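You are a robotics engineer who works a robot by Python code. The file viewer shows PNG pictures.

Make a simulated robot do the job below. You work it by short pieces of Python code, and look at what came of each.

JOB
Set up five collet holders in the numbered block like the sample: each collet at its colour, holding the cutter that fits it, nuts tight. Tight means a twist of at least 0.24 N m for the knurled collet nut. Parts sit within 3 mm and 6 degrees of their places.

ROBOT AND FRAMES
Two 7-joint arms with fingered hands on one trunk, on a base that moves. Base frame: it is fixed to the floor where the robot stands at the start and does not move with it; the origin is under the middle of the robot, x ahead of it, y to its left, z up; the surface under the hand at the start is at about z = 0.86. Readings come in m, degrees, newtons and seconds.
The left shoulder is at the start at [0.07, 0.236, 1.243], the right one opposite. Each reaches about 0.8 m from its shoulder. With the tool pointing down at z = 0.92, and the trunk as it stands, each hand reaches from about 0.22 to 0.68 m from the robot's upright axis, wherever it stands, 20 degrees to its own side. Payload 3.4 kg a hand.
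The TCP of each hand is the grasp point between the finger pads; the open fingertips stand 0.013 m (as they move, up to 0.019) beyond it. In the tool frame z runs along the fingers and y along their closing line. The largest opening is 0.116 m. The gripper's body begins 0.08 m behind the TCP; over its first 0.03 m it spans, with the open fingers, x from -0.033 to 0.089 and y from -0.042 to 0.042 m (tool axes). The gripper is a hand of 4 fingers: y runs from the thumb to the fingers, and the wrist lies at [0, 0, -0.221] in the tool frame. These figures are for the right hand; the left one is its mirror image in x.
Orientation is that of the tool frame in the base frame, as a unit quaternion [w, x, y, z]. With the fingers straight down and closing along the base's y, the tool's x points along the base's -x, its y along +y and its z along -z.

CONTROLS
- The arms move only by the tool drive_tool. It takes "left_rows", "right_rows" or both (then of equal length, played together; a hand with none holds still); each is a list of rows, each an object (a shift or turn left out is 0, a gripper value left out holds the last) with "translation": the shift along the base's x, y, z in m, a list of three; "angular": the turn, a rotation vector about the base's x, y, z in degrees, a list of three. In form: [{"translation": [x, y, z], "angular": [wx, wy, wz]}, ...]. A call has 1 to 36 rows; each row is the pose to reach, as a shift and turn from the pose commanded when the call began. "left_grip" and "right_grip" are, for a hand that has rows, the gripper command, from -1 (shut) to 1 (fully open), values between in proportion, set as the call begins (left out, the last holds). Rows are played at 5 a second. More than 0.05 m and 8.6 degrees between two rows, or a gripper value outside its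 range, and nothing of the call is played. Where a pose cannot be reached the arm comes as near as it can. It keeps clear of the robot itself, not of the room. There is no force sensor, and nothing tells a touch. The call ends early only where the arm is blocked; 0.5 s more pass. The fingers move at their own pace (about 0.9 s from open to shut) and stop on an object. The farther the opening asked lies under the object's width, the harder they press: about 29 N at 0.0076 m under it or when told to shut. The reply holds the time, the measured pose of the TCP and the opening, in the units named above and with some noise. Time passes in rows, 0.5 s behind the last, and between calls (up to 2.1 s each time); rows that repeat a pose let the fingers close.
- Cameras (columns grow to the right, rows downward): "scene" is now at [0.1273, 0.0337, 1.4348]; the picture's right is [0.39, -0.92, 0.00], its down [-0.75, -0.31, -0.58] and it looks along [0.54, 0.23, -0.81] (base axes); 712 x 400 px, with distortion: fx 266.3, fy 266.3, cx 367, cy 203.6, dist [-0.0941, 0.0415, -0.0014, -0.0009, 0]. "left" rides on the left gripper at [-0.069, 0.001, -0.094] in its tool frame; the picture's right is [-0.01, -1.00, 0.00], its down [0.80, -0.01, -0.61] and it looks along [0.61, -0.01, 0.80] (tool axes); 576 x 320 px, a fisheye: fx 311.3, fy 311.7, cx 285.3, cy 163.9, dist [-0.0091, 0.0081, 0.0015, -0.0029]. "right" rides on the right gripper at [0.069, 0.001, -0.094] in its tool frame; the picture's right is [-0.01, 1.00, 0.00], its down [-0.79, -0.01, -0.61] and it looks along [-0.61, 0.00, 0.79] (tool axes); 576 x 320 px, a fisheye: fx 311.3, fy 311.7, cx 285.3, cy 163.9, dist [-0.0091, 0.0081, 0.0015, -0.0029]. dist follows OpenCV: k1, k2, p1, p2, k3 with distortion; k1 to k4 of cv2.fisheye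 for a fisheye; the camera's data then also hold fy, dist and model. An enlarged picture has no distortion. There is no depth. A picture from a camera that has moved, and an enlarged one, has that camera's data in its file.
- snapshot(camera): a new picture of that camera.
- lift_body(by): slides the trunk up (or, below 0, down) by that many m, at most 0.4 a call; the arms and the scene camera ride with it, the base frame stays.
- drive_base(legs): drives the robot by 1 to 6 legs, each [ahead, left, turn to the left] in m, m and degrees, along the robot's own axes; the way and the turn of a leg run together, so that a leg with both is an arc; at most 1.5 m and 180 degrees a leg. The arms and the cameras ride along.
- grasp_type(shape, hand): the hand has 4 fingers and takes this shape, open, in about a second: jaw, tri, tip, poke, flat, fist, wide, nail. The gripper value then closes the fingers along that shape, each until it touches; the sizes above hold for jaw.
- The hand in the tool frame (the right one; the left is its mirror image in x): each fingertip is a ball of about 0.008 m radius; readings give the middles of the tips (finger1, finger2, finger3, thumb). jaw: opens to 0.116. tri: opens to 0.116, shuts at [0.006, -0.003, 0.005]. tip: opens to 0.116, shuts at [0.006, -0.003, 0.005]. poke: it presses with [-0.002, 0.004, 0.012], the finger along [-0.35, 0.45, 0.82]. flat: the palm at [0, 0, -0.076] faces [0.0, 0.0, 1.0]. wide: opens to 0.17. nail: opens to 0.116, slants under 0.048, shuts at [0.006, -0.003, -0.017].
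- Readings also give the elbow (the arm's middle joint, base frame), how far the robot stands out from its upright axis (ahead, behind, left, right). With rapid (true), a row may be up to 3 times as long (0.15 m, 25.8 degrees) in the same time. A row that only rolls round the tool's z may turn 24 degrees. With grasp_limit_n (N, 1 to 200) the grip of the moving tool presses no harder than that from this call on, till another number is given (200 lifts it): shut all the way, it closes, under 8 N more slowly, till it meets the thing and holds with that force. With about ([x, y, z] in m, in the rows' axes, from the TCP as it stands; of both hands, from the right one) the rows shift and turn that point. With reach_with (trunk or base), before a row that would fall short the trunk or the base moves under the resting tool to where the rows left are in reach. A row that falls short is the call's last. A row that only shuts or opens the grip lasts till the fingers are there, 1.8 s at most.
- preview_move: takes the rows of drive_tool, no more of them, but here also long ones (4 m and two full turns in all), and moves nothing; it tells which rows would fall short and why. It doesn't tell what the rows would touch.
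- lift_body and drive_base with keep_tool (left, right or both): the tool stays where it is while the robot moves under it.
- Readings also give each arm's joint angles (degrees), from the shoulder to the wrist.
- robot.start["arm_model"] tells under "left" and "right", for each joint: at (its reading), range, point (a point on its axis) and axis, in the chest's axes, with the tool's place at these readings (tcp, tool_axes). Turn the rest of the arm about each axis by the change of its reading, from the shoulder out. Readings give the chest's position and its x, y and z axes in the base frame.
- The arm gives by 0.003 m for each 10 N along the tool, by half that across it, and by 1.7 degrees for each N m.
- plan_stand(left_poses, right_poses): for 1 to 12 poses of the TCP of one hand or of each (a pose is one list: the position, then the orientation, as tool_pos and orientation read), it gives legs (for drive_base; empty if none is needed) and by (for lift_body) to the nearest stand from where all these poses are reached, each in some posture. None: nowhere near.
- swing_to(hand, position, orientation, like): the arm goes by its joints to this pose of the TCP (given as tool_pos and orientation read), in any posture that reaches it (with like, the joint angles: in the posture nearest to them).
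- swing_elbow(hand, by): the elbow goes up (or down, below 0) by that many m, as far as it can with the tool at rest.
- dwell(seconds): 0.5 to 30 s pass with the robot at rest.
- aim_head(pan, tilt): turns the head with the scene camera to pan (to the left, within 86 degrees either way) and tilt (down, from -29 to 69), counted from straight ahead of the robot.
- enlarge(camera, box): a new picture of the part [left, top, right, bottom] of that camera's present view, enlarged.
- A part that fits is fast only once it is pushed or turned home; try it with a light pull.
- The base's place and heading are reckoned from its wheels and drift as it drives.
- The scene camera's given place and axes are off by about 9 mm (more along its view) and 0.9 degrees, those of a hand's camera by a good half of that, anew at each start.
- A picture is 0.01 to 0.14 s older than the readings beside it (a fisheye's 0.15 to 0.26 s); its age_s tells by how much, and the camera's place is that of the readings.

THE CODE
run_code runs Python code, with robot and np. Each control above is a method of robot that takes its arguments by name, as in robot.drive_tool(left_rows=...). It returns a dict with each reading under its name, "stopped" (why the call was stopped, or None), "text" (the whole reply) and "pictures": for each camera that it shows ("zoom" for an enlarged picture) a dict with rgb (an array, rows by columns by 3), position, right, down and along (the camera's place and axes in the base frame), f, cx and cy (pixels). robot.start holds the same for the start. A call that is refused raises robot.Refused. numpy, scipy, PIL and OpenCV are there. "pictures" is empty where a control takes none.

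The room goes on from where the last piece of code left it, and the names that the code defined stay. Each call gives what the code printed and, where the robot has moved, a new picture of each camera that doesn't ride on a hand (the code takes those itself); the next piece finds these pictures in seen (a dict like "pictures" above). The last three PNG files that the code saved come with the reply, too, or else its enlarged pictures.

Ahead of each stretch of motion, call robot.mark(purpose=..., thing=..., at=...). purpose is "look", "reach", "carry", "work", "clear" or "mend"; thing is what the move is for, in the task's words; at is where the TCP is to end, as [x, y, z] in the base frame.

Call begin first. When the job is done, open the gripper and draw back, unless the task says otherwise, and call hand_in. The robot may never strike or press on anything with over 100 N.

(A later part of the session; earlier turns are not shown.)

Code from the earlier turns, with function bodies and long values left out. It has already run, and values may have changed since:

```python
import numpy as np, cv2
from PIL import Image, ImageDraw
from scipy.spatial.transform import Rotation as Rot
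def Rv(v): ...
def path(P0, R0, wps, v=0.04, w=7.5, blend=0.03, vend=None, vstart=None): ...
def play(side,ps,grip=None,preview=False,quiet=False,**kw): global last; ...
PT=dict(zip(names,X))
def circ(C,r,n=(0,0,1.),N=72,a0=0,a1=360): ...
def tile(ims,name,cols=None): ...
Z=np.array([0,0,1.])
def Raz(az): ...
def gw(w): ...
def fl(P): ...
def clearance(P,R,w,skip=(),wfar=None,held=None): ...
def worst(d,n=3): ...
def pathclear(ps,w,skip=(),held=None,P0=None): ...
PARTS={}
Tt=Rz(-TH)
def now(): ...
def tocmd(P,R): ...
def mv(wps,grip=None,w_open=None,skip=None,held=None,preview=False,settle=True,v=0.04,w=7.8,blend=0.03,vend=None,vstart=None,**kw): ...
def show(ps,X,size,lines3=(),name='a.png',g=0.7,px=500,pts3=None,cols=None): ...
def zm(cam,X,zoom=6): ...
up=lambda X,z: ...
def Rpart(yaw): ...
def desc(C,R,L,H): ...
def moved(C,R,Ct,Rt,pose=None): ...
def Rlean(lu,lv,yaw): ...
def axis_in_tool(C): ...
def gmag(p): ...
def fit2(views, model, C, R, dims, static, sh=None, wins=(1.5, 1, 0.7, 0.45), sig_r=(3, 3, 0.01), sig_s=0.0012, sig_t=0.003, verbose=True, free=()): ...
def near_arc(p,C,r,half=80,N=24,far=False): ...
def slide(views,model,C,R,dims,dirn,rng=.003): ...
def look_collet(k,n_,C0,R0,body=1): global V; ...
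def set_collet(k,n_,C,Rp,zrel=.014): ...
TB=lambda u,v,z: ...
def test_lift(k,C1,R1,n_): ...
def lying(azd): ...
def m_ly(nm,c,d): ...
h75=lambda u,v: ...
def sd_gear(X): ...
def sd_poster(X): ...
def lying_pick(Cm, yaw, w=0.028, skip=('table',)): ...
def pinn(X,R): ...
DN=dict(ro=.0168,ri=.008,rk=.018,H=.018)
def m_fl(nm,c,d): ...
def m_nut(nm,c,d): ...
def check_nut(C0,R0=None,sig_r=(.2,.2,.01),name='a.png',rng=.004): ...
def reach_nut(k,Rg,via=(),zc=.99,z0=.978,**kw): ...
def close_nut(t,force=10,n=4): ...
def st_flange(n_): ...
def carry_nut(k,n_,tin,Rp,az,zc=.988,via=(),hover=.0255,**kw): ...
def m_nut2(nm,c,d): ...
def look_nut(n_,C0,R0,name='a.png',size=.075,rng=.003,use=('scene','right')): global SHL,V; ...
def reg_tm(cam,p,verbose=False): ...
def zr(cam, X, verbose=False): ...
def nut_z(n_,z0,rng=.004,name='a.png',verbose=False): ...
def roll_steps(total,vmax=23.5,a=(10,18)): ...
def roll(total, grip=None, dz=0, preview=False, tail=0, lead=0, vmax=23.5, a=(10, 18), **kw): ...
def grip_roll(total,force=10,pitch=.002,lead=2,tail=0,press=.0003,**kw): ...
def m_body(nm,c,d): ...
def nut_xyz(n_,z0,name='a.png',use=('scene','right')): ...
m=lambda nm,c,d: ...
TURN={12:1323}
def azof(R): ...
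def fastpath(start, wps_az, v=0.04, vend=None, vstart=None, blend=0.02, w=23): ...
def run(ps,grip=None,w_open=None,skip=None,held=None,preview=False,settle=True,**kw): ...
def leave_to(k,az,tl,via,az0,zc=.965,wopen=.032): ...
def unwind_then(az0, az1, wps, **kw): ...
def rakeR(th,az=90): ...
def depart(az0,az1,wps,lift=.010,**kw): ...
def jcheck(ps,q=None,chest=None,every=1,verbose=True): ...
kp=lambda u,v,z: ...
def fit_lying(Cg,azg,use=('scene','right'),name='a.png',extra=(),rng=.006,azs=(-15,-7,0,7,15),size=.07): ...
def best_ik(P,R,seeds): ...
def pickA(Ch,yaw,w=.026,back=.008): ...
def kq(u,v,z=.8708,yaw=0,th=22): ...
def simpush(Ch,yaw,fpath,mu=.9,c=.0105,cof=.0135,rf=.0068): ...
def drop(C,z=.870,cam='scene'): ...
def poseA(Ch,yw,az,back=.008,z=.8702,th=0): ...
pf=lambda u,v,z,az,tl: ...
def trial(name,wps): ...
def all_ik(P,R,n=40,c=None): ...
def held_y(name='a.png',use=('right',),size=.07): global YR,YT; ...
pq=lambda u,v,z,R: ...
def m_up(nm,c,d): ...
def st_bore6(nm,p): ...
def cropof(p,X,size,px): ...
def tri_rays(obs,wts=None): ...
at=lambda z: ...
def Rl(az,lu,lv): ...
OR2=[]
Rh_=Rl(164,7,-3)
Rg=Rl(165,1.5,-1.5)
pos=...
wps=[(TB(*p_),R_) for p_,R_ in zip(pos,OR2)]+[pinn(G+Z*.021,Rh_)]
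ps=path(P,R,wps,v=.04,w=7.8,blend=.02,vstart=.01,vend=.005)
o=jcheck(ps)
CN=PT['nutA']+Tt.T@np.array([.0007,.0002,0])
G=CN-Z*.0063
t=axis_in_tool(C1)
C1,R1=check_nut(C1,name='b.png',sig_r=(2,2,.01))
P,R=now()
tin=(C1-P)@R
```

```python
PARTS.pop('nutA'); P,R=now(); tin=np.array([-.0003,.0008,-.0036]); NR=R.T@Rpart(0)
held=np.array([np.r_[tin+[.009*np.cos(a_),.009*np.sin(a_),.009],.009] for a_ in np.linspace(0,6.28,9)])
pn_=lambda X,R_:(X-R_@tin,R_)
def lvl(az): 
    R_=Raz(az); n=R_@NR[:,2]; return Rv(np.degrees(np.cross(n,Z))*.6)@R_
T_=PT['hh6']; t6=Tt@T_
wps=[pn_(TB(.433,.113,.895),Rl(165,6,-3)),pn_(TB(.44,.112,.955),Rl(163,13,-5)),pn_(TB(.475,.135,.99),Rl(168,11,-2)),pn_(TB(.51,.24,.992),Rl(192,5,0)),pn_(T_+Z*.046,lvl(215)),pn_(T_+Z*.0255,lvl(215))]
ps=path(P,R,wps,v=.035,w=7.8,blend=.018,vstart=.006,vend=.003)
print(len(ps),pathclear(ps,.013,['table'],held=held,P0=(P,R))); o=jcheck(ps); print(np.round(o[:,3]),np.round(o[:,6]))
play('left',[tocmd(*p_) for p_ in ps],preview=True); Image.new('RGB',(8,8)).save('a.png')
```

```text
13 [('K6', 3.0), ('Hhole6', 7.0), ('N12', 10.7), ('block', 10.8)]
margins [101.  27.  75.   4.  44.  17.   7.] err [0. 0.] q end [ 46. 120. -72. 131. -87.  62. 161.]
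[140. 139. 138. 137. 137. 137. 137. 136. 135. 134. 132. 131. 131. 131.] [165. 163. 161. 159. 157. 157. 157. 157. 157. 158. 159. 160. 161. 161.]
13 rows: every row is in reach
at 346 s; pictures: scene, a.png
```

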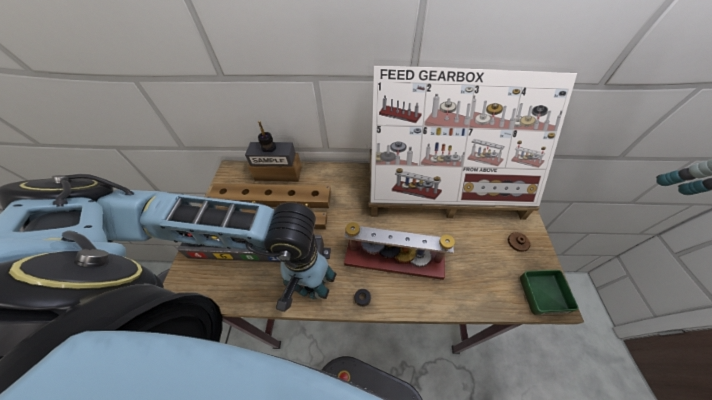

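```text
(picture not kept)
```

```python
wps[-2:]=[pn_(T_+Z*.046,lvl(218)),pn_(T_+Z*.0255,lvl(218))]
robot.mark(purpose='carry',thing='collet nut',at=fl(wps[-1][0]-Z*.011))
r=mv(wps,v=.033,w=7.8,blend=.018,vstart=.006,vend=.003,w_open=.013,skip=['table'],held=held)
P,R=now(); C1,R1=look_nut(6,T_+Z*.0255,Rpart(0))
```

```text
clear [('K6', 3.0), ('Hhole6', 7.0), ('N12', 10.4), ('block', 10.8)]
t 349.7 pin(table) [0.4983 0.3205 0.9544] reported-mine mm [-0.1  0.1 -0.3] deg [-0.01 -0.35  0.07] w 0.0113 q [44.5, 120.4, -70.1, 131.7, -86.2, 61.0, 163.8] cz 1.24
left alone [ 0.63  0.85 26.64] with others [-0.36  0.88 26.53]
fit l0:12/14 l1:2/14 l2:7/12 l3:5/12 l4:24/24 ls0:16/20 ls1:22/24 s0:12/30 s1:19/20 s2:1/12 r0:14/30 r1:10/20 r2:10/12 rs0:0/8 rs1:8/8 | shifts [[-0.33, 0.59, -0.0], [-0.08, -0.06, -0.06], [0.38, -0.05, 0.0]] {}
top-H [ 0.44  1.5  26.22] end-H [-0.78  0.8   8.28] lean(u,v) deg [3.89 2.24] yaw -0.03
  in tool [ 0.0009  0.0006 -0.0043]
at 350 s; pictures: scene, a.png
```

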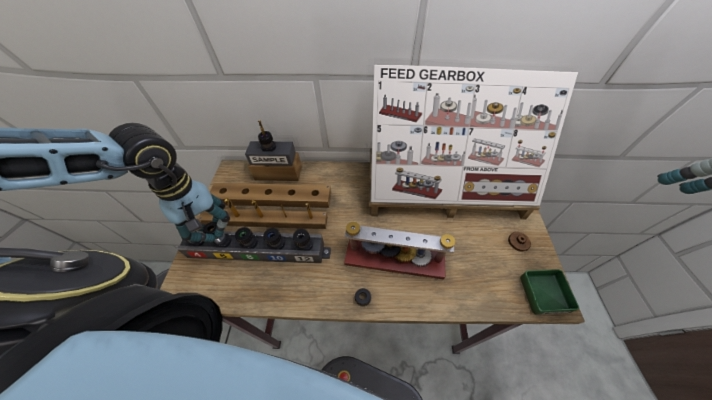

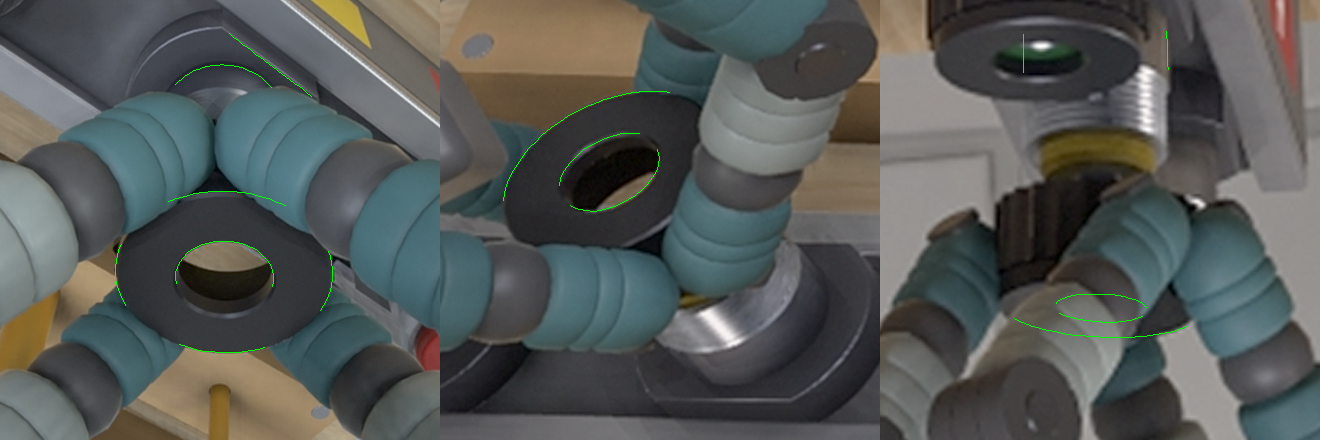

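```python
print(r['left_fingertips'])
P,R=now(); X=C1-Z*.012; VV=[('left',zm('left',X,2.4)),('scene',zr('scene',X)),('right',zr('right',X))]
for init in ((4,2),(7,5)):
    C2,R2,V,sh=fit2(VV,m_nut2,C1,Rlean(*init,0),DN,st_flange(6),sh=SHL,wins=(.9,.6,.45),sig_r=(5,5,.01)); desc(C2,R2,.018,T_); print('  in tool',(C2-sh-P)@R,np.degrees(R2[:,2]@R)[:2])
ims=[]
for nm,p in V: ims+=show([p],X,.07,[C2+x@R2.T for x,_ in m_nut2(nm,(p['position']-C2)@R2,DN)]+[circ(C2-R2[:,2]*.018,.018,R2[:,2])],None,px=560)
tile(ims,'a.png')
```

```text
[[-0.0197, 0.0091, 0.0017], [0.0186, 0.0142, 0.0039], [0.0189, -0.0142, 0.0042], [-0.0196, -0.0057, 0.0016]]
fit l0:13/14 l1:2/14 l2:6/12 l3:5/12 l4:20/24 ls0:17/20 ls1:22/24 s0:12/30 s1:19/20 s2:1/12 r0:11/30 r1:9/20 r2:8/12 rs0:1/8 rs1:8/8 | shifts [[-0.28, 0.65, -0.1], [0.14, -0.04, 0.07], [0.73, -0.12, -0.01]] {}
top-H [ 0.32  1.44 26.4 ] end-H [-0.99  0.73  8.46] lean(u,v) deg [4.19 2.27] yaw -0.08
  in tool [ 0.0006  0.0005 -0.0046] [3.5951 0.1564]
fit l0:13/14 l1:2/14 l2:6/12 l3:5/12 l4:20/24 ls0:17/20 ls1:22/24 s0:12/30 s1:19/20 s2:1/12 r0:11/30 r1:9/20 r2:7/12 rs0:1/8 rs1:8/8 | shifts [[-0.28, 0.65, -0.1], [0.14, -0.04, 0.07], [0.73, -0.12, -0.01]] {}
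top-H [ 0.32  1.44 26.39] end-H [-1.    0.73  8.46] lean(u,v) deg [4.19 2.27] yaw -0.13
  in tool [ 0.0006  0.0005 -0.0046] [3.5999 0.16  ]
at 350 s; pictures: a.png
```

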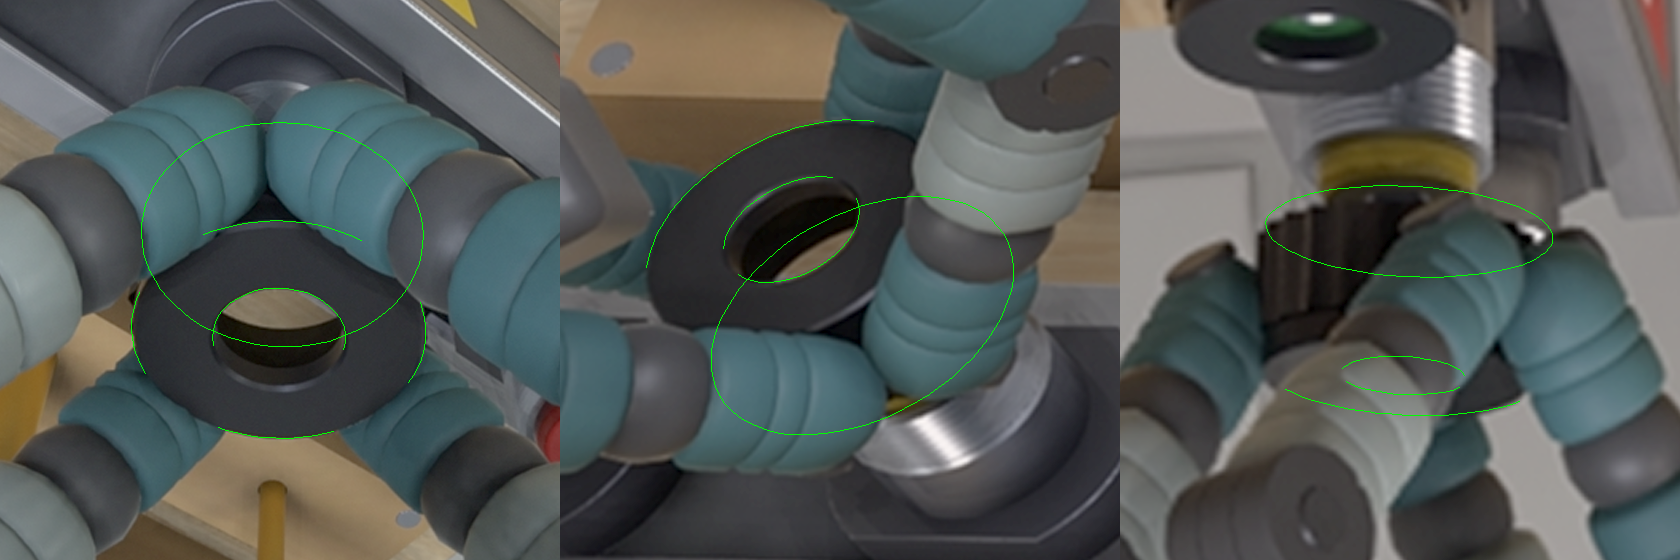

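```python
def lower_nut(n_,Cn,Rn_,z=.0135):
    T_=PT['hh%d'%n_]; P,R=now()
    Pe,Re=moved(Cn,Rn_,T_+Z*z,Rpart(0),(P,R)); Pm,Rm=moved(Cn,Rn_,T_+Z*.0225,Rpart(0),(P,R))
    robot.mark(purpose='carry',thing='collet nut',at=fl(Pe))
    ps=[((P+Pm)/2,Rot.from_matrix([R,Rm]).mean().as_matrix()),(Pm,Rm)]+[(Pm+(Pe-Pm)*f,Re) for f in (.25,.52,.8,1)]
    jcheck(ps); r=run(ps,settle=False); print(r['left_fingertips'])
    return look_nut(n_,T_+Z*.014,Rpart(0),name='a.png')
C1,R1=lower_nut(6,T_+Tt.T@np.array([.0004,.0011,.0264]),Rlean(4.0,2.3,0))
```

```text
margins [109.  26.  75.   9.  69.  55.   2.] err [0. 0.] q end [ 43. 120. -72. 134. -95.  57. 170.]
t 351.2 pin(table) [0.4986 0.3198 0.94  ] reported-mine mm [-0.9 -0.6  2.4] deg [-0.2  -0.02  0.02] w 0.0117 q [43.1, 120.9, -71.7, 134.9, -93.9, 56.7, 169.7] cz 1.2394
[[-0.0194, 0.0086, 0.0018], [0.0186, 0.0142, 0.0039], [0.0192, -0.015, 0.0041], [-0.0202, -0.0054, 0.001]]
left alone [ 0.44  0.48 13.79] with others [ 3.2   4.49 10.76]
fit l0:13/14 l1:3/14 l2:4/12 l3:4/12 l4:22/24 ls0:16/20 ls1:6/24 s0:14/30 s1:20/20 s2:0/12 r0:13/30 r1:13/20 r2:8/12 rs0:1/8 rs1:8/8 | shifts [[2.85, 3.36, -2.31], [0.07, -0.69, -0.4], [0.37, 0.26, 0.91]] {}
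top-H [ 3.16  3.79 11.64] end-H [ 3.15  3.28 -6.36] lean(u,v) deg [0.01 1.61] yaw 0.0
  in tool [ 0.0012  0.     -0.0049]
at 351 s; pictures: scene, a.png
```

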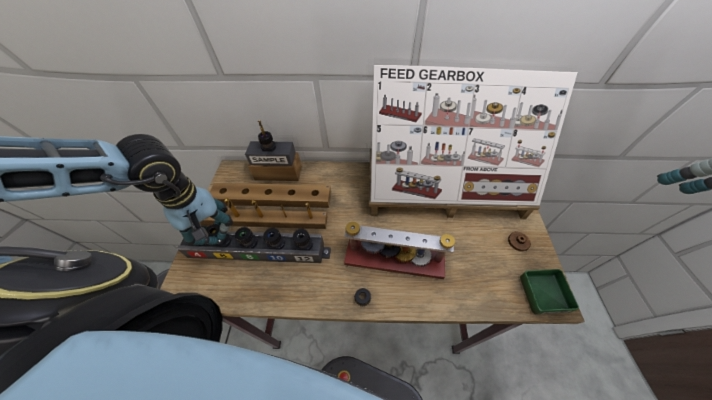

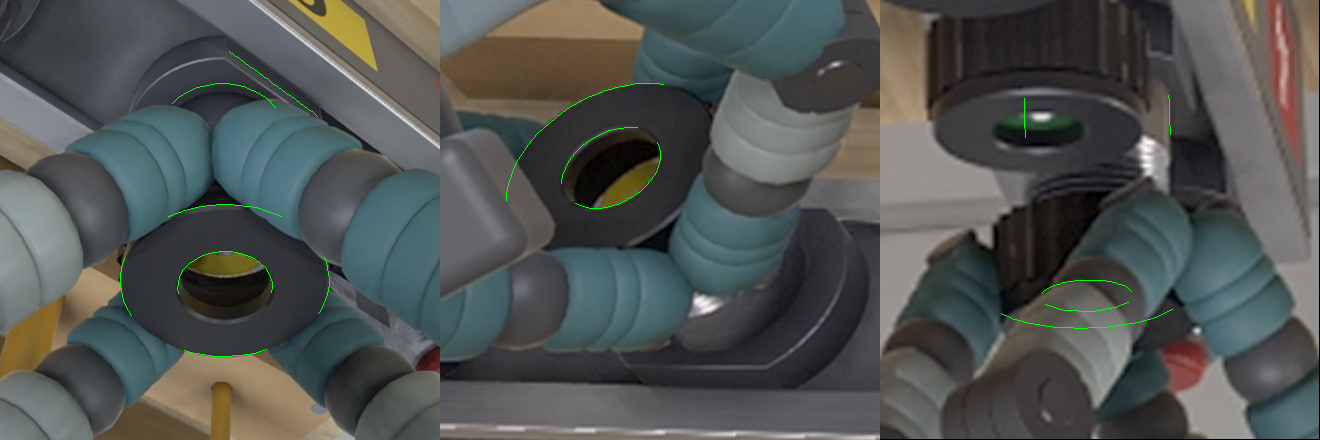

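```python
X=T_+Z*.004; VV=[('left',zm('left',X,2.4)),('scene',zr('scene',X)),('right',zr('right',X))]
Cq=T_+Z*.014
L=[circ(Cq,DN['ro']),circ(Cq,DN['ri']),circ(Cq-Z*.018,.018)]
i1=show([p for _,p in VV],X,.07,lines3=L,name=None,px=560,g=.5); i2=show([p for _,p in VV],X,.07,name=None,px=560,g=.5)
tile(i1+i2,'a.png',3)
```

```text
at 351 s; pictures: a.png
```

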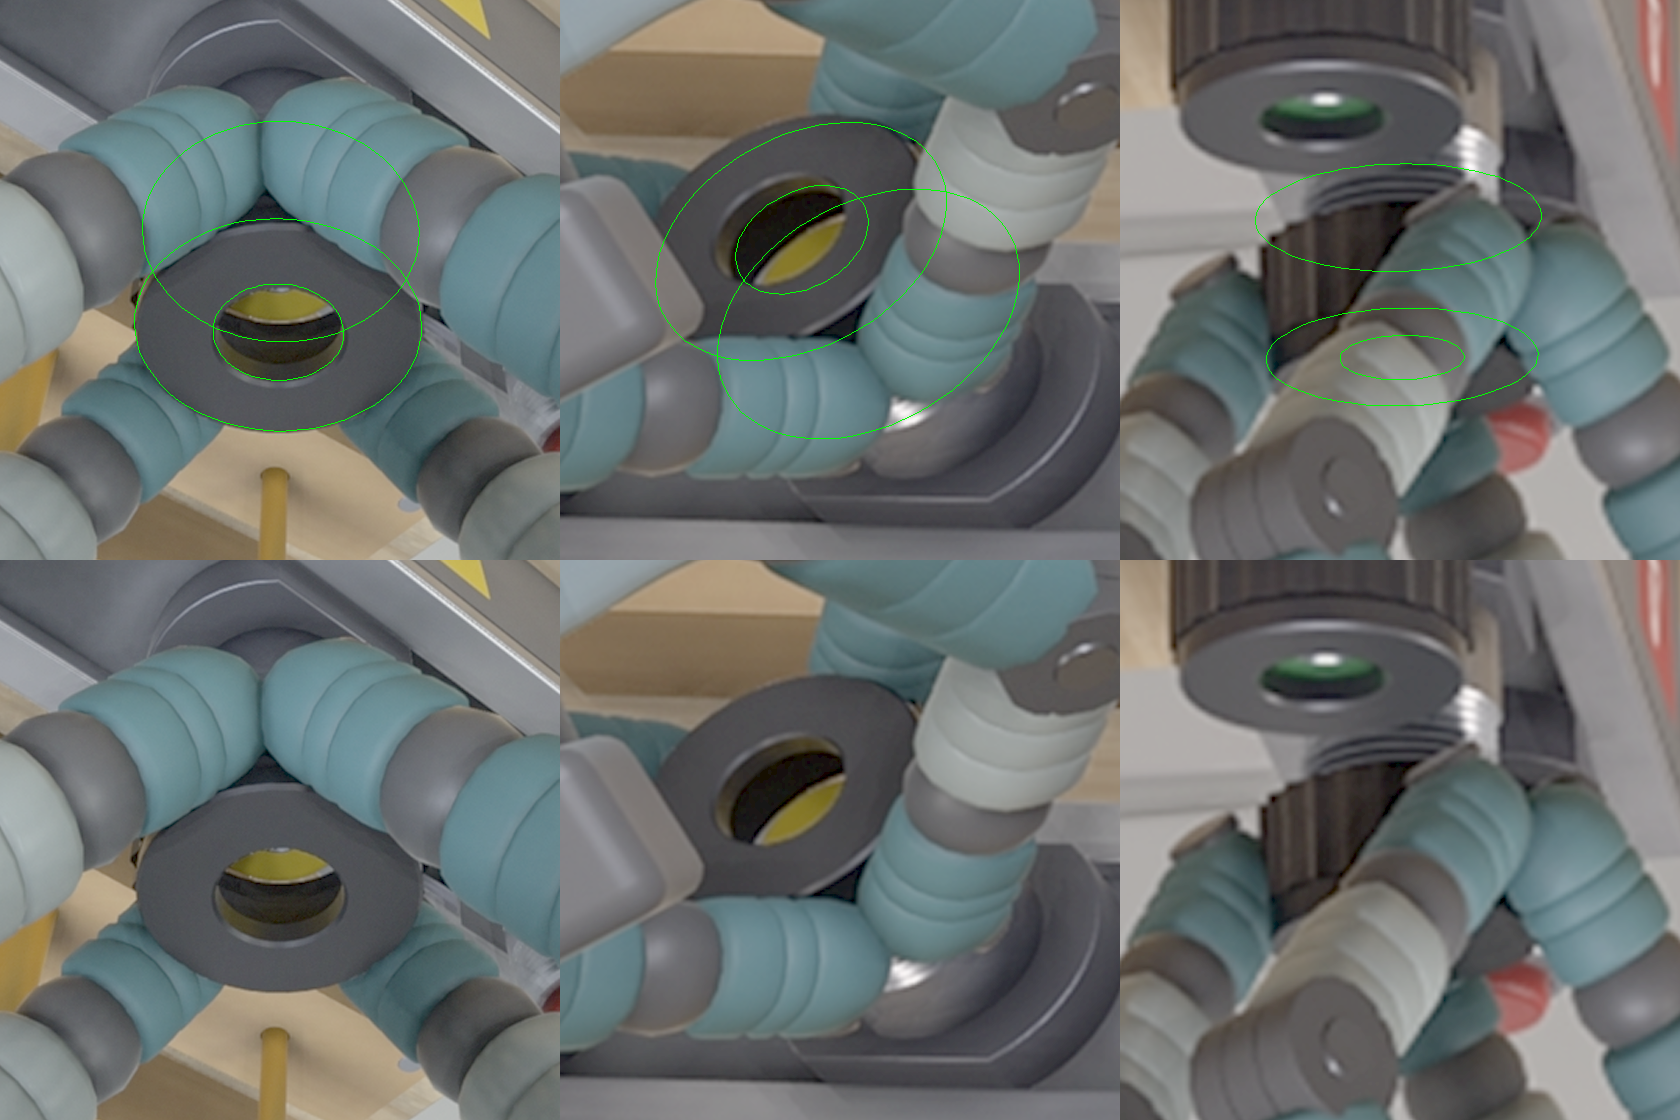

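```python
def upright_hand(n_,az):
    T_=PT['hh%d'%n_]; P,R=now(); Pn=T_+Z*.0115; Rn=Raz(az)
    robot.mark(purpose='reach',thing='collet nut',at=fl(Pn))
    ps=[(P,R),(P,R),((P+Pn)/2,Rot.from_matrix([R,Rn]).mean().as_matrix()),(Pn,Rn)]
    r=run(ps,grip=gw(.026),settle=False); return view_nut(n_,.014)
def view_nut(n_,z,name='a.png'):
    T_=PT['hh%d'%n_]; X=T_+Z*.004; VV=[('left',zm('left',X,2.4)),('scene',zr('scene',X)),('right',zr('right',X))]; Cq=T_+Z*z
    show([p for _,p in VV],X,.07,lines3=[circ(Cq,DN['ro']),circ(Cq,DN['ri']),circ(Cq-Z*.018,.018)],name=name,px=520,g=.5)
upright_hand(6,218)
```

```text
t 353.2 pin(table) [0.4987 0.3197 0.9436] reported-mine mm [-0.3 -1.1 -0.4] deg [-0.42 -0.36  0.08] w 0.0266 q [43.5, 120.0, -71.7, 132.2, -88.8, 57.7, 165.2] cz 1.2401
at 353 s; pictures: scene, a.png
```

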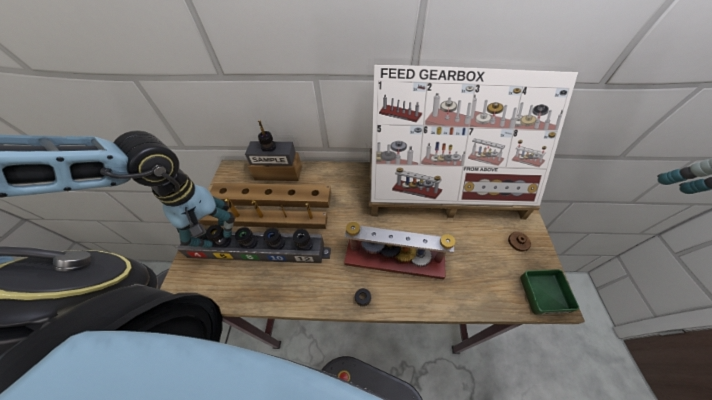

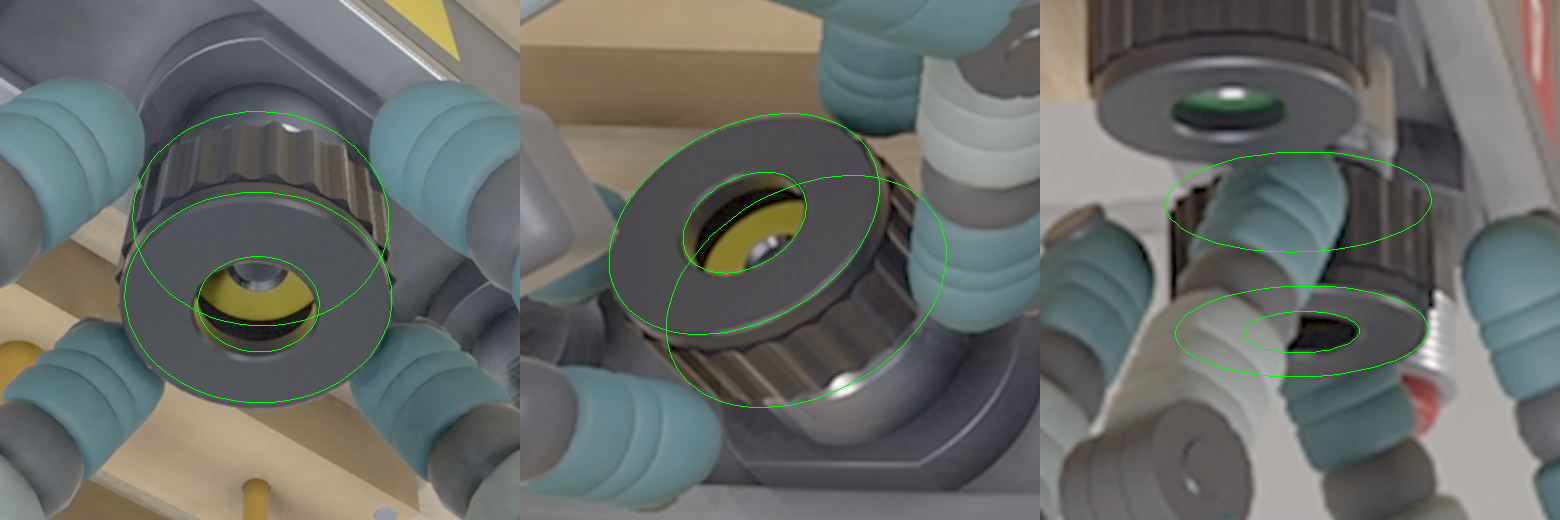

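```python
P,R=now()
print(pathclear([(T_+Z*.0075,Raz(a_)) for a_ in range(218,-116,-10)],.024,['Hhole6','K6']))
robot.mark(purpose='work',thing='collet nut',at=fl(P-Z*.006))
r=grip_roll(330,pitch=.0015,press=.001,lead=3)
r=roll(-330,grip=gw(.024),lead=1,tail=1,dz=.0008); TURN[6]=330
view_nut(6,.0126)
```

```text
[('N8', 2.5), ('K4', 11.1), ('K8', 11.3), ('Hhole4', 11.7)]
t 358.0 pin(table) [0.5066 0.3139 0.9412] reported-mine mm [-0.2 -1.  -1.3] deg [-0.16 -0.26  0.39] w 0.0128 q [44.1, 119.6, -72.5, 132.0, -89.5, 57.8, -164.2] cz 1.2398
t 362.8 pin(table) [0.4987 0.3197 0.942 ] reported-mine mm [-0.4 -0.9 -0.7] deg [-0.14  0.13  0.21] w 0.0233 q [44.4, 119.3, -72.6, 131.9, -89.4, 58.5, 165.6] cz 1.2407
at 363 s; pictures: scene, a.png
```

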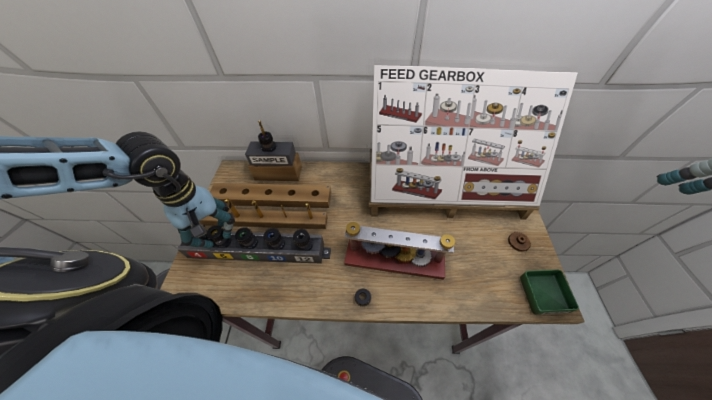

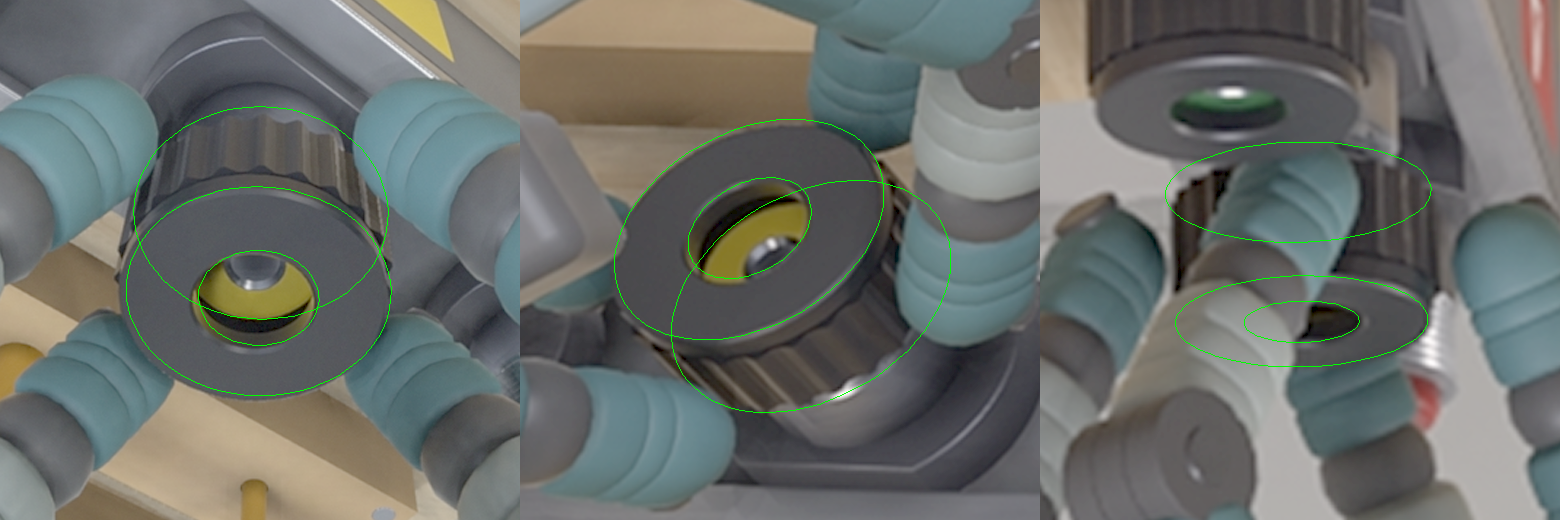

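```python
for i in range(2):
    r=grip_roll(330,pitch=.0015)
    r=roll(-330,grip=gw(.023),lead=1,tail=1,dz=.0007); TURN[6]+=330
view_nut(6,.0099)
r=grip_roll(330,pitch=.0015); TURN[6]+=330
PARTS['N6']=[(PT['hh6']+Z*.0087,.018)]
P,R=now(); print(azof(R),r['left_fingertips'])
G=PT['nutB']-Z*.0063; Rg=Raz(148)
wps=[(up(P,.985),Raz(75)),(TB(.505,.17,.99),Rl(105,4,0)),(TB(.44,.06,.99),Rl(135,3,-3)),pinn(up(G,.95),Rl(146,0,-1)),pinn(G+Z*.02,Rg)]
ps=depart(-112,55,wps,v=.04,w=7.8,blend=.02,vstart=.012,vend=.005)
print(len(ps),pathclear(ps[1:],.031,['table','N6','K6','Hhole6'],P0=ps[1])); o=jcheck(ps); print(np.round(o[:,3]),np.round(o[:,5]))
```

```text
t 367.3 pin(table) [0.5066 0.3139 0.9404] reported-mine mm [-0.1 -1.2  0. ] deg [-0.24 -0.18  0.27] w 0.0106 q [43.5, 119.3, -72.4, 131.8, -89.7, 57.5, -164.2] cz 1.2408
t 372.0 pin(table) [0.4987 0.3197 0.9411] reported-mine mm [-0.7 -0.3 -0.5] deg [ 0.06 -0.24  0.08] w 0.0225 q [43.4, 119.4, -72.0, 132.1, -89.8, 57.9, 166.0] cz 1.2398
t 376.5 pin(table) [0.5066 0.3139 0.9394] reported-mine mm [-1.2 -0.4 -1.2] deg [ 0.01 -0.02  0.31] w 0.0086 q [44.0, 119.1, -72.8, 131.9, -90.2, 57.9, -163.8] cz 1.24
t 381.2 pin(table) [0.4987 0.3197 0.9401] reported-mine mm [-0.7  0.8 -0.4] deg [ 0.07 -0.22  0.02] w 0.0226 q [43.3, 119.3, -72.1, 131.9, -89.8, 57.7, 165.8] cz 1.24
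t 385.7 pin(table) [0.5066 0.3139 0.9384] reported-mine mm [-1.1 -0.2 -2.4] deg [-0.32 -0.08  0.24] w 0.0098 q [44.0, 118.9, -73.1, 131.6, -90.1, 57.4, -164.2] cz 1.2419
-111.99999999999999 [[-0.0188, 0.0138, 0.004], [0.0189, 0.0142, 0.0036], [0.019, -0.0131, 0.0037], [-0.0189, -0.012, 0.0045]]
27 [('N8', 6.0), ('nutB', 9.7), ('K4', 14.8), ('K8', 15.1)]
margins [109.  24.  72.   2.  37.   8.   7.] err [0. 0.] q end [  43.   42.  -75.  134. -127.   99.  164.]
[131. 131. 132. 132. 132. 132. 132. 132. 132. 132. 132. 132. 132. 133. 135. 138. 138. 138. 139. 141. 142. 141. 140. 138. 136. 135. 134. 134.] [ 58.  59.  59.  59.  59.  59.  59.  59.  59.  59.  59.  60.  61.  62.  66.  71.  78.  85.  91.  96. 101. 106. 107. 107. 103. 101.  99.  99.]
at 386 s; pictures: scene, a.png
```

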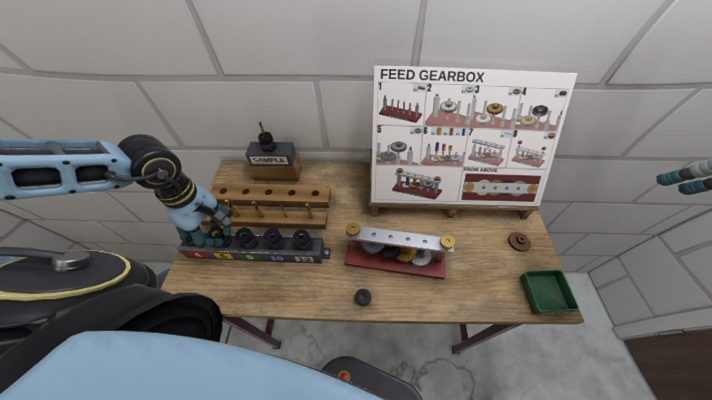

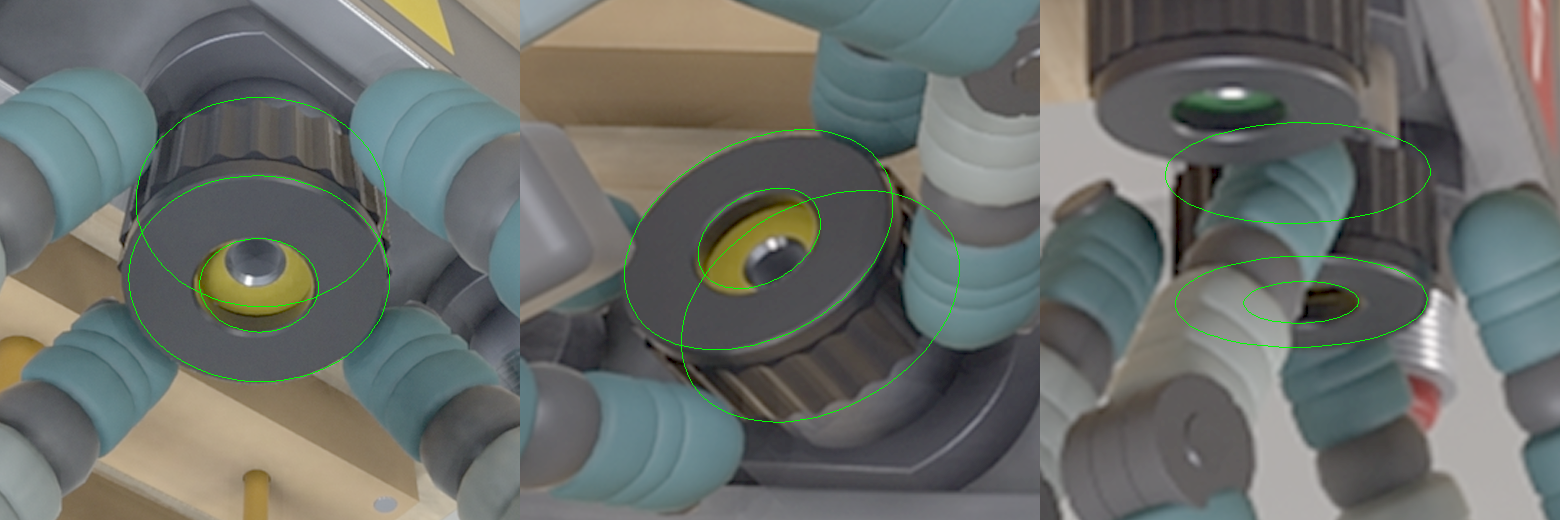

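```python
wps=[(up(P,.985),Raz(90)),(TB(.51,.17,.988),Rl(115,6,0)),(TB(.445,.06,.988),Rl(138,5,-4)),pinn(up(G,.95),Rl(146,0,-1)),pinn(G+Z*.02,Rg)]
ps=depart(-112,78,wps,v=.04,w=7.8,blend=.02,vstart=.012,vend=.005)
print(len(ps),pathclear(ps[1:],.031,['table','N6','K6','Hhole6'],P0=ps[1])); o=jcheck(ps)
robot.mark(purpose='reach',thing='collet nut',at=fl(pinn(G,Rg)[0]))
r=run(ps,grip=gw(.031))
C1,R1=check_nut(PT['nutB'],name='a.png',rng=.005)
nut_xyz(6,.0086,name='b.png')
```

```text
27 [('N8', 6.0), ('nutB', 9.7), ('K4', 14.8), ('K8', 15.1)]
margins [109.  24.  71.   5.  37.   8.   7.] err [0. 0.] q end [  44.   42.  -76.  134. -127.   99.  164.]
t 393.4 pin(table) [0.3923 0.0119 0.8913] reported-mine mm [-0.1 -0.2 -1.8] deg [-0.08 -0.33  0.21] w 0.0303 q [46.2, 42.4, -77.8, 134.3, -126.0, 97.9, 165.5] cz 1.2397
fit [('l0', '14/14'), ('l1', '11/14'), ('l2', '11/12'), ('l3', '9/12'), ('l4', '13/24')] {}
top-map [ 1.44  1.6  -0.1 ] in tool [ 0.0004 -0.0021  0.0183] lean [-0.41  0.98]
fit [('s0', '3/30'), ('s1', '7/20'), ('r0', '28/30'), ('r1', '10/20')] {}
nut top-nose [-0.68  0.37  8.42]
at 393 s; pictures: scene, a.png, b.png
```

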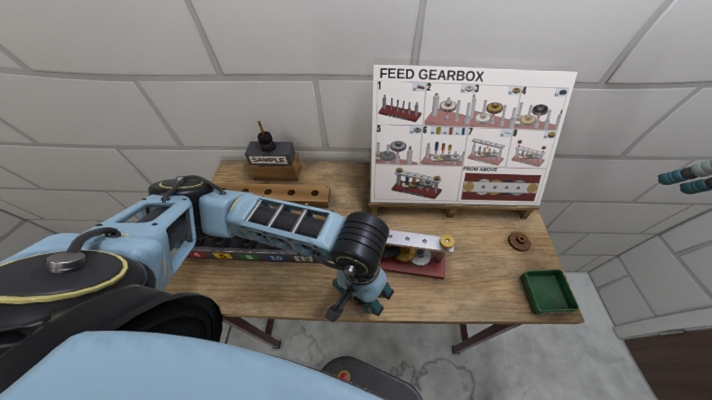

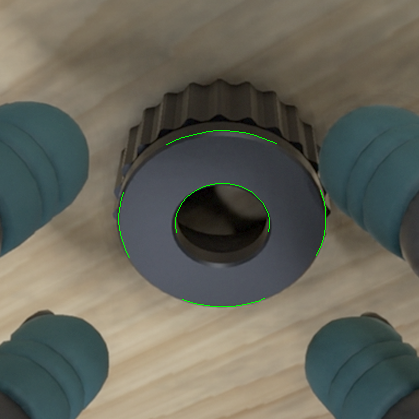

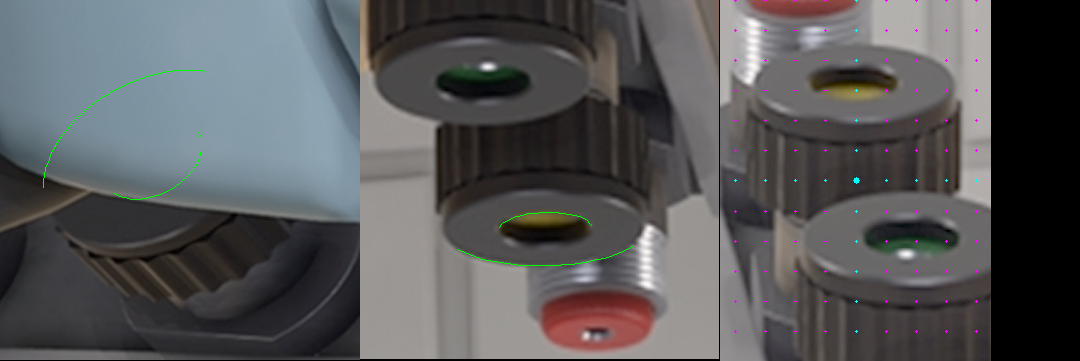

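```python
CN=C1.copy(); CN[2]=PT['nutB'][2]; G=CN-Z*.006
r=mv([pinn(G,Rg)],v=.010,w=3,vstart=.006,vend=.004)
C1,R1=check_nut(CN,name='a.png'); t=axis_in_tool(C1); print(t)
assert np.abs(t[:2]).max()<.002
r=close_nut(t+np.array([.0007,0,0]))
C1,R1=check_nut(C1,name='b.png',sig_r=(2,2,.01)); P,R=now(); tin=(C1-P)@R; print(tin)
```

```text
t 394.7 pin(table) [0.3937 0.0135 0.8716] reported-mine mm [-0.4  0.7 -1.4] deg [-0.09 -0.31  0.11] w 0.0303 q [44.5, 43.0, -79.5, 132.3, -128.9, 95.1, 164.0] cz 1.2398
fit [('l0', '14/14'), ('l1', '14/14'), ('l2', '7/12'), ('l3', '9/12'), ('l4', '16/24')] {}
top-map [-1.78 -0.79  1.38] in tool [-0.0011  0.0016 -0.0029] lean [ 0.17 -0.03]
[-0.0011  0.0016  0.0045]
closed t 396.2 0.0116 [[-0.0185, 0.0112, 0.0039], [0.0189, 0.0149, 0.0042], [0.0191, -0.0158, 0.0045], [-0.0192, -0.011, 0.0037]]
fit [('l0', '14/14'), ('l1', '7/14'), ('l2', '6/12'), ('l3', '9/12'), ('l4', '14/24')] {}
top-map [ 0.45 -0.21  1.56] in tool [-0.0002 -0.0001 -0.0044] lean [ 0.69 -0.44]
[-0.0002 -0.0001 -0.0044]
at 396 s; pictures: scene, a.png, b.png
```

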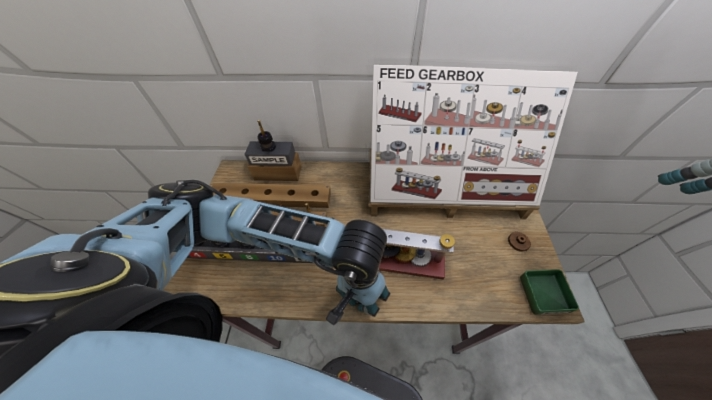

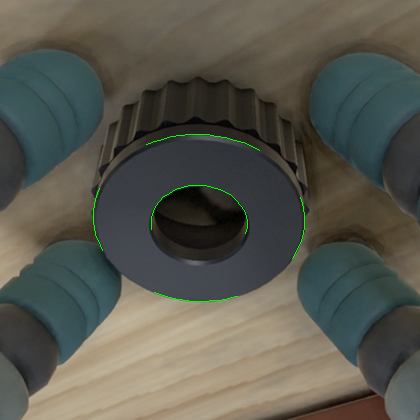

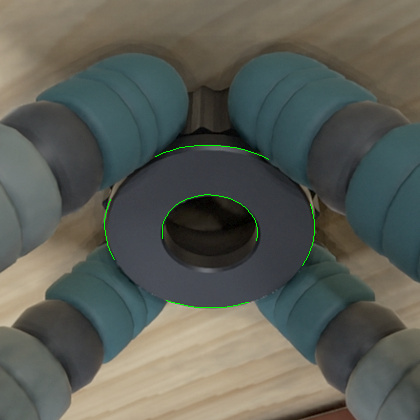

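```python
PARTS.pop('nutB'); P,R=now(); tin=np.array([.0002,0,-.004])
held=np.array([np.r_[tin+[.009*np.cos(a_),.009*np.sin(a_),.009],.009] for a_ in np.linspace(0,6.28,9)])
T_=PT['hh4']
wps=[pn_(up(C1,.955),Rl(147,0,-1)),pn_(TB(.445,.06,.992),Rl(152,5,-4)),pn_(TB(.51,.17,.992),Rl(176,6,0)),pn_(TB(.515,.31,.99),Rl(212,2,0)),pn_(T_+Z*.046,Raz(230)),pn_(T_+Z*.0255,Raz(230))]
ps=path(P,R,wps,v=.036,w=7.8,blend=.018,vstart=.006,vend=.003)
print(len(ps),pathclear(ps,.013,['table'],held=held,P0=(P,R))); o=jcheck(ps); print(np.round(o[:,6]))
assert o[:,7:].max()<.5
robot.mark(purpose='carry',thing='collet nut',at=fl(wps[-1][0]-Z*.011))
r=run(ps); print(r['left_fingertips'])
P,R=now(); C1,R1=look_nut(4,T_+Z*.0255,Rpart(0))
```

```text
18 [('K4', 3.2), ('Hhole4', 7.2), ('N6', 13.9), ('K6', 23.1)]
margins [111.  20.  68.   5.  37.   9.   5.] err [0. 0.] q end [ 50. 125. -79. 124. -83.  59. 161.]
[164. 166. 167. 165. 163. 161. 159. 157. 156. 157. 158. 159. 160. 161. 160. 160. 161. 161. 161.]
t 401.1 pin(table) [0.5011 0.3806 0.9536] reported-mine mm [ 0.3  1.4 -2.4] deg [-0.01 -0.07  0.09] w 0.0096 q [44.5, 126.2, -75.5, 125.1, -81.2, 56.2, 161.5] cz 1.2394
[[-0.0187, 0.0108, 0.0023], [0.0189, 0.0131, 0.0043], [0.019, -0.0138, 0.0041], [-0.019, -0.0095, 0.0038]]
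left alone [ 0.01  0.05 25.32] with others [-0.43  0.73 24.31]
fit l0:10/14 l1:5/14 l2:5/12 l3:7/12 l4:21/24 ls0:11/20 ls1:21/24 s0:10/30 s1:18/20 s2:0/12 r0:8/30 r1:10/20 r2:5/12 rs0:2/8 rs1:6/8 | shifts [[-0.49, 1.24, -1.12], [0.15, 0.3, 0.37], [-0.22, -0.08, -0.37]] {}
top-H [-0.53  1.23 24.3 ] end-H [-0.59  0.74  6.31] lean(u,v) deg [0.18 1.57] yaw -0.0
  in tool [ 0.0002 -0.     -0.0039]
at 401 s; pictures: scene, a.png
```

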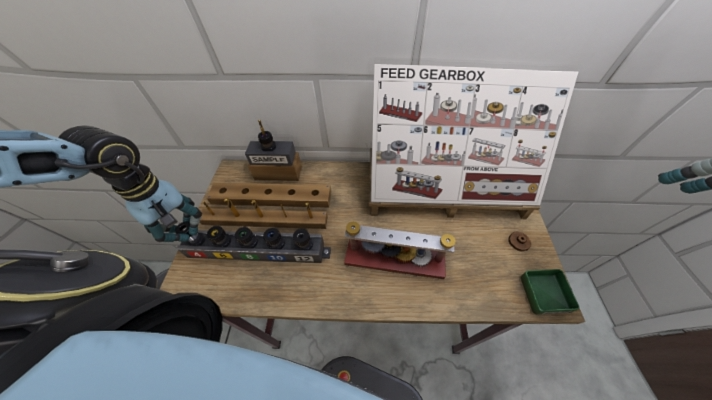

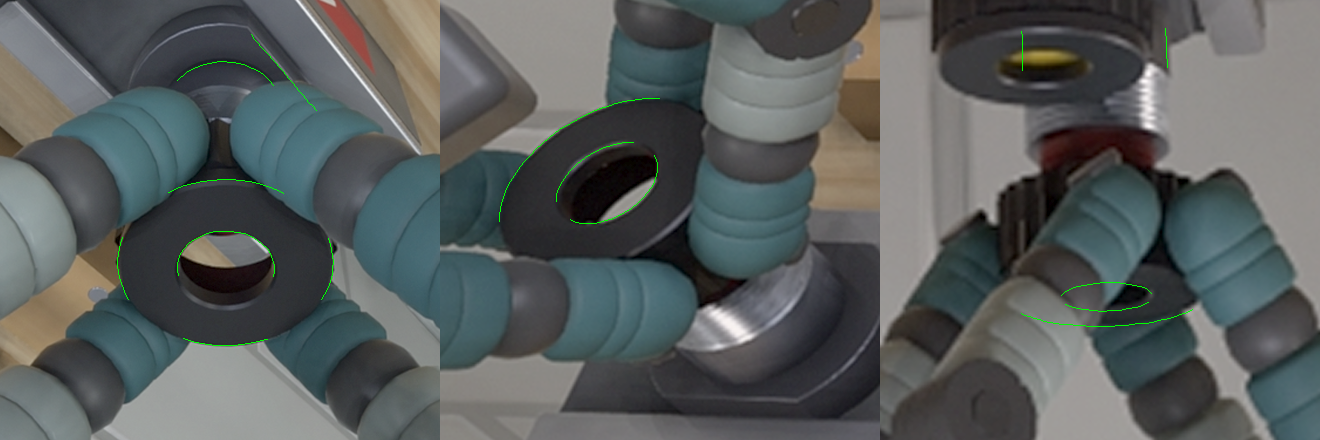

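```python
C1,R1=lower_nut(4,T_+Tt.T@np.array([-.0004,.0008,.0245]),Rlean(.3,1.6,0)); view_nut(4,.014,'b.png')
```

```text
margins [109.  21.  71.  19.  79.  58.   8.] err [0. 0.] q end [ 43. 124. -76. 125. -85.  55. 164.]
t 402.6 pin(table) [0.5016 0.38   0.9421] reported-mine mm [-0.5 -0.  -1. ] deg [-0.03  0.11  0.14] w 0.0097 q [42.9, 124.9, -75.6, 125.6, -84.5, 54.9, 164.8] cz 1.2394
[[-0.0187, 0.0108, 0.0023], [0.0189, 0.0131, 0.0043], [0.019, -0.0138, 0.0041], [-0.019, -0.0095, 0.0038]]
left alone [ 0.32 -0.72 14.35] with others [-0.79 -1.12 14.97]
fit l0:11/14 l1:3/14 l2:6/12 l3:7/12 l4:22/24 ls0:5/20 ls1:7/24 s0:7/30 s1:20/20 s2:0/12 r0:9/30 r1:7/20 r2:9/12 rs0:0/8 rs1:2/8 | shifts [[-0.84, 0.08, -0.06], [-0.02, -0.12, -0.03], [-0.16, 0.0, -0.12]] {}
top-H [-0.57 -0.69 14.41] end-H [-0.59 -0.7  -3.59] lean(u,v) deg [0.06 0.05] yaw -0.0
  in tool [ 0.0002 -0.0001 -0.004 ]
at 403 s; pictures: scene, a.png, b.png
```

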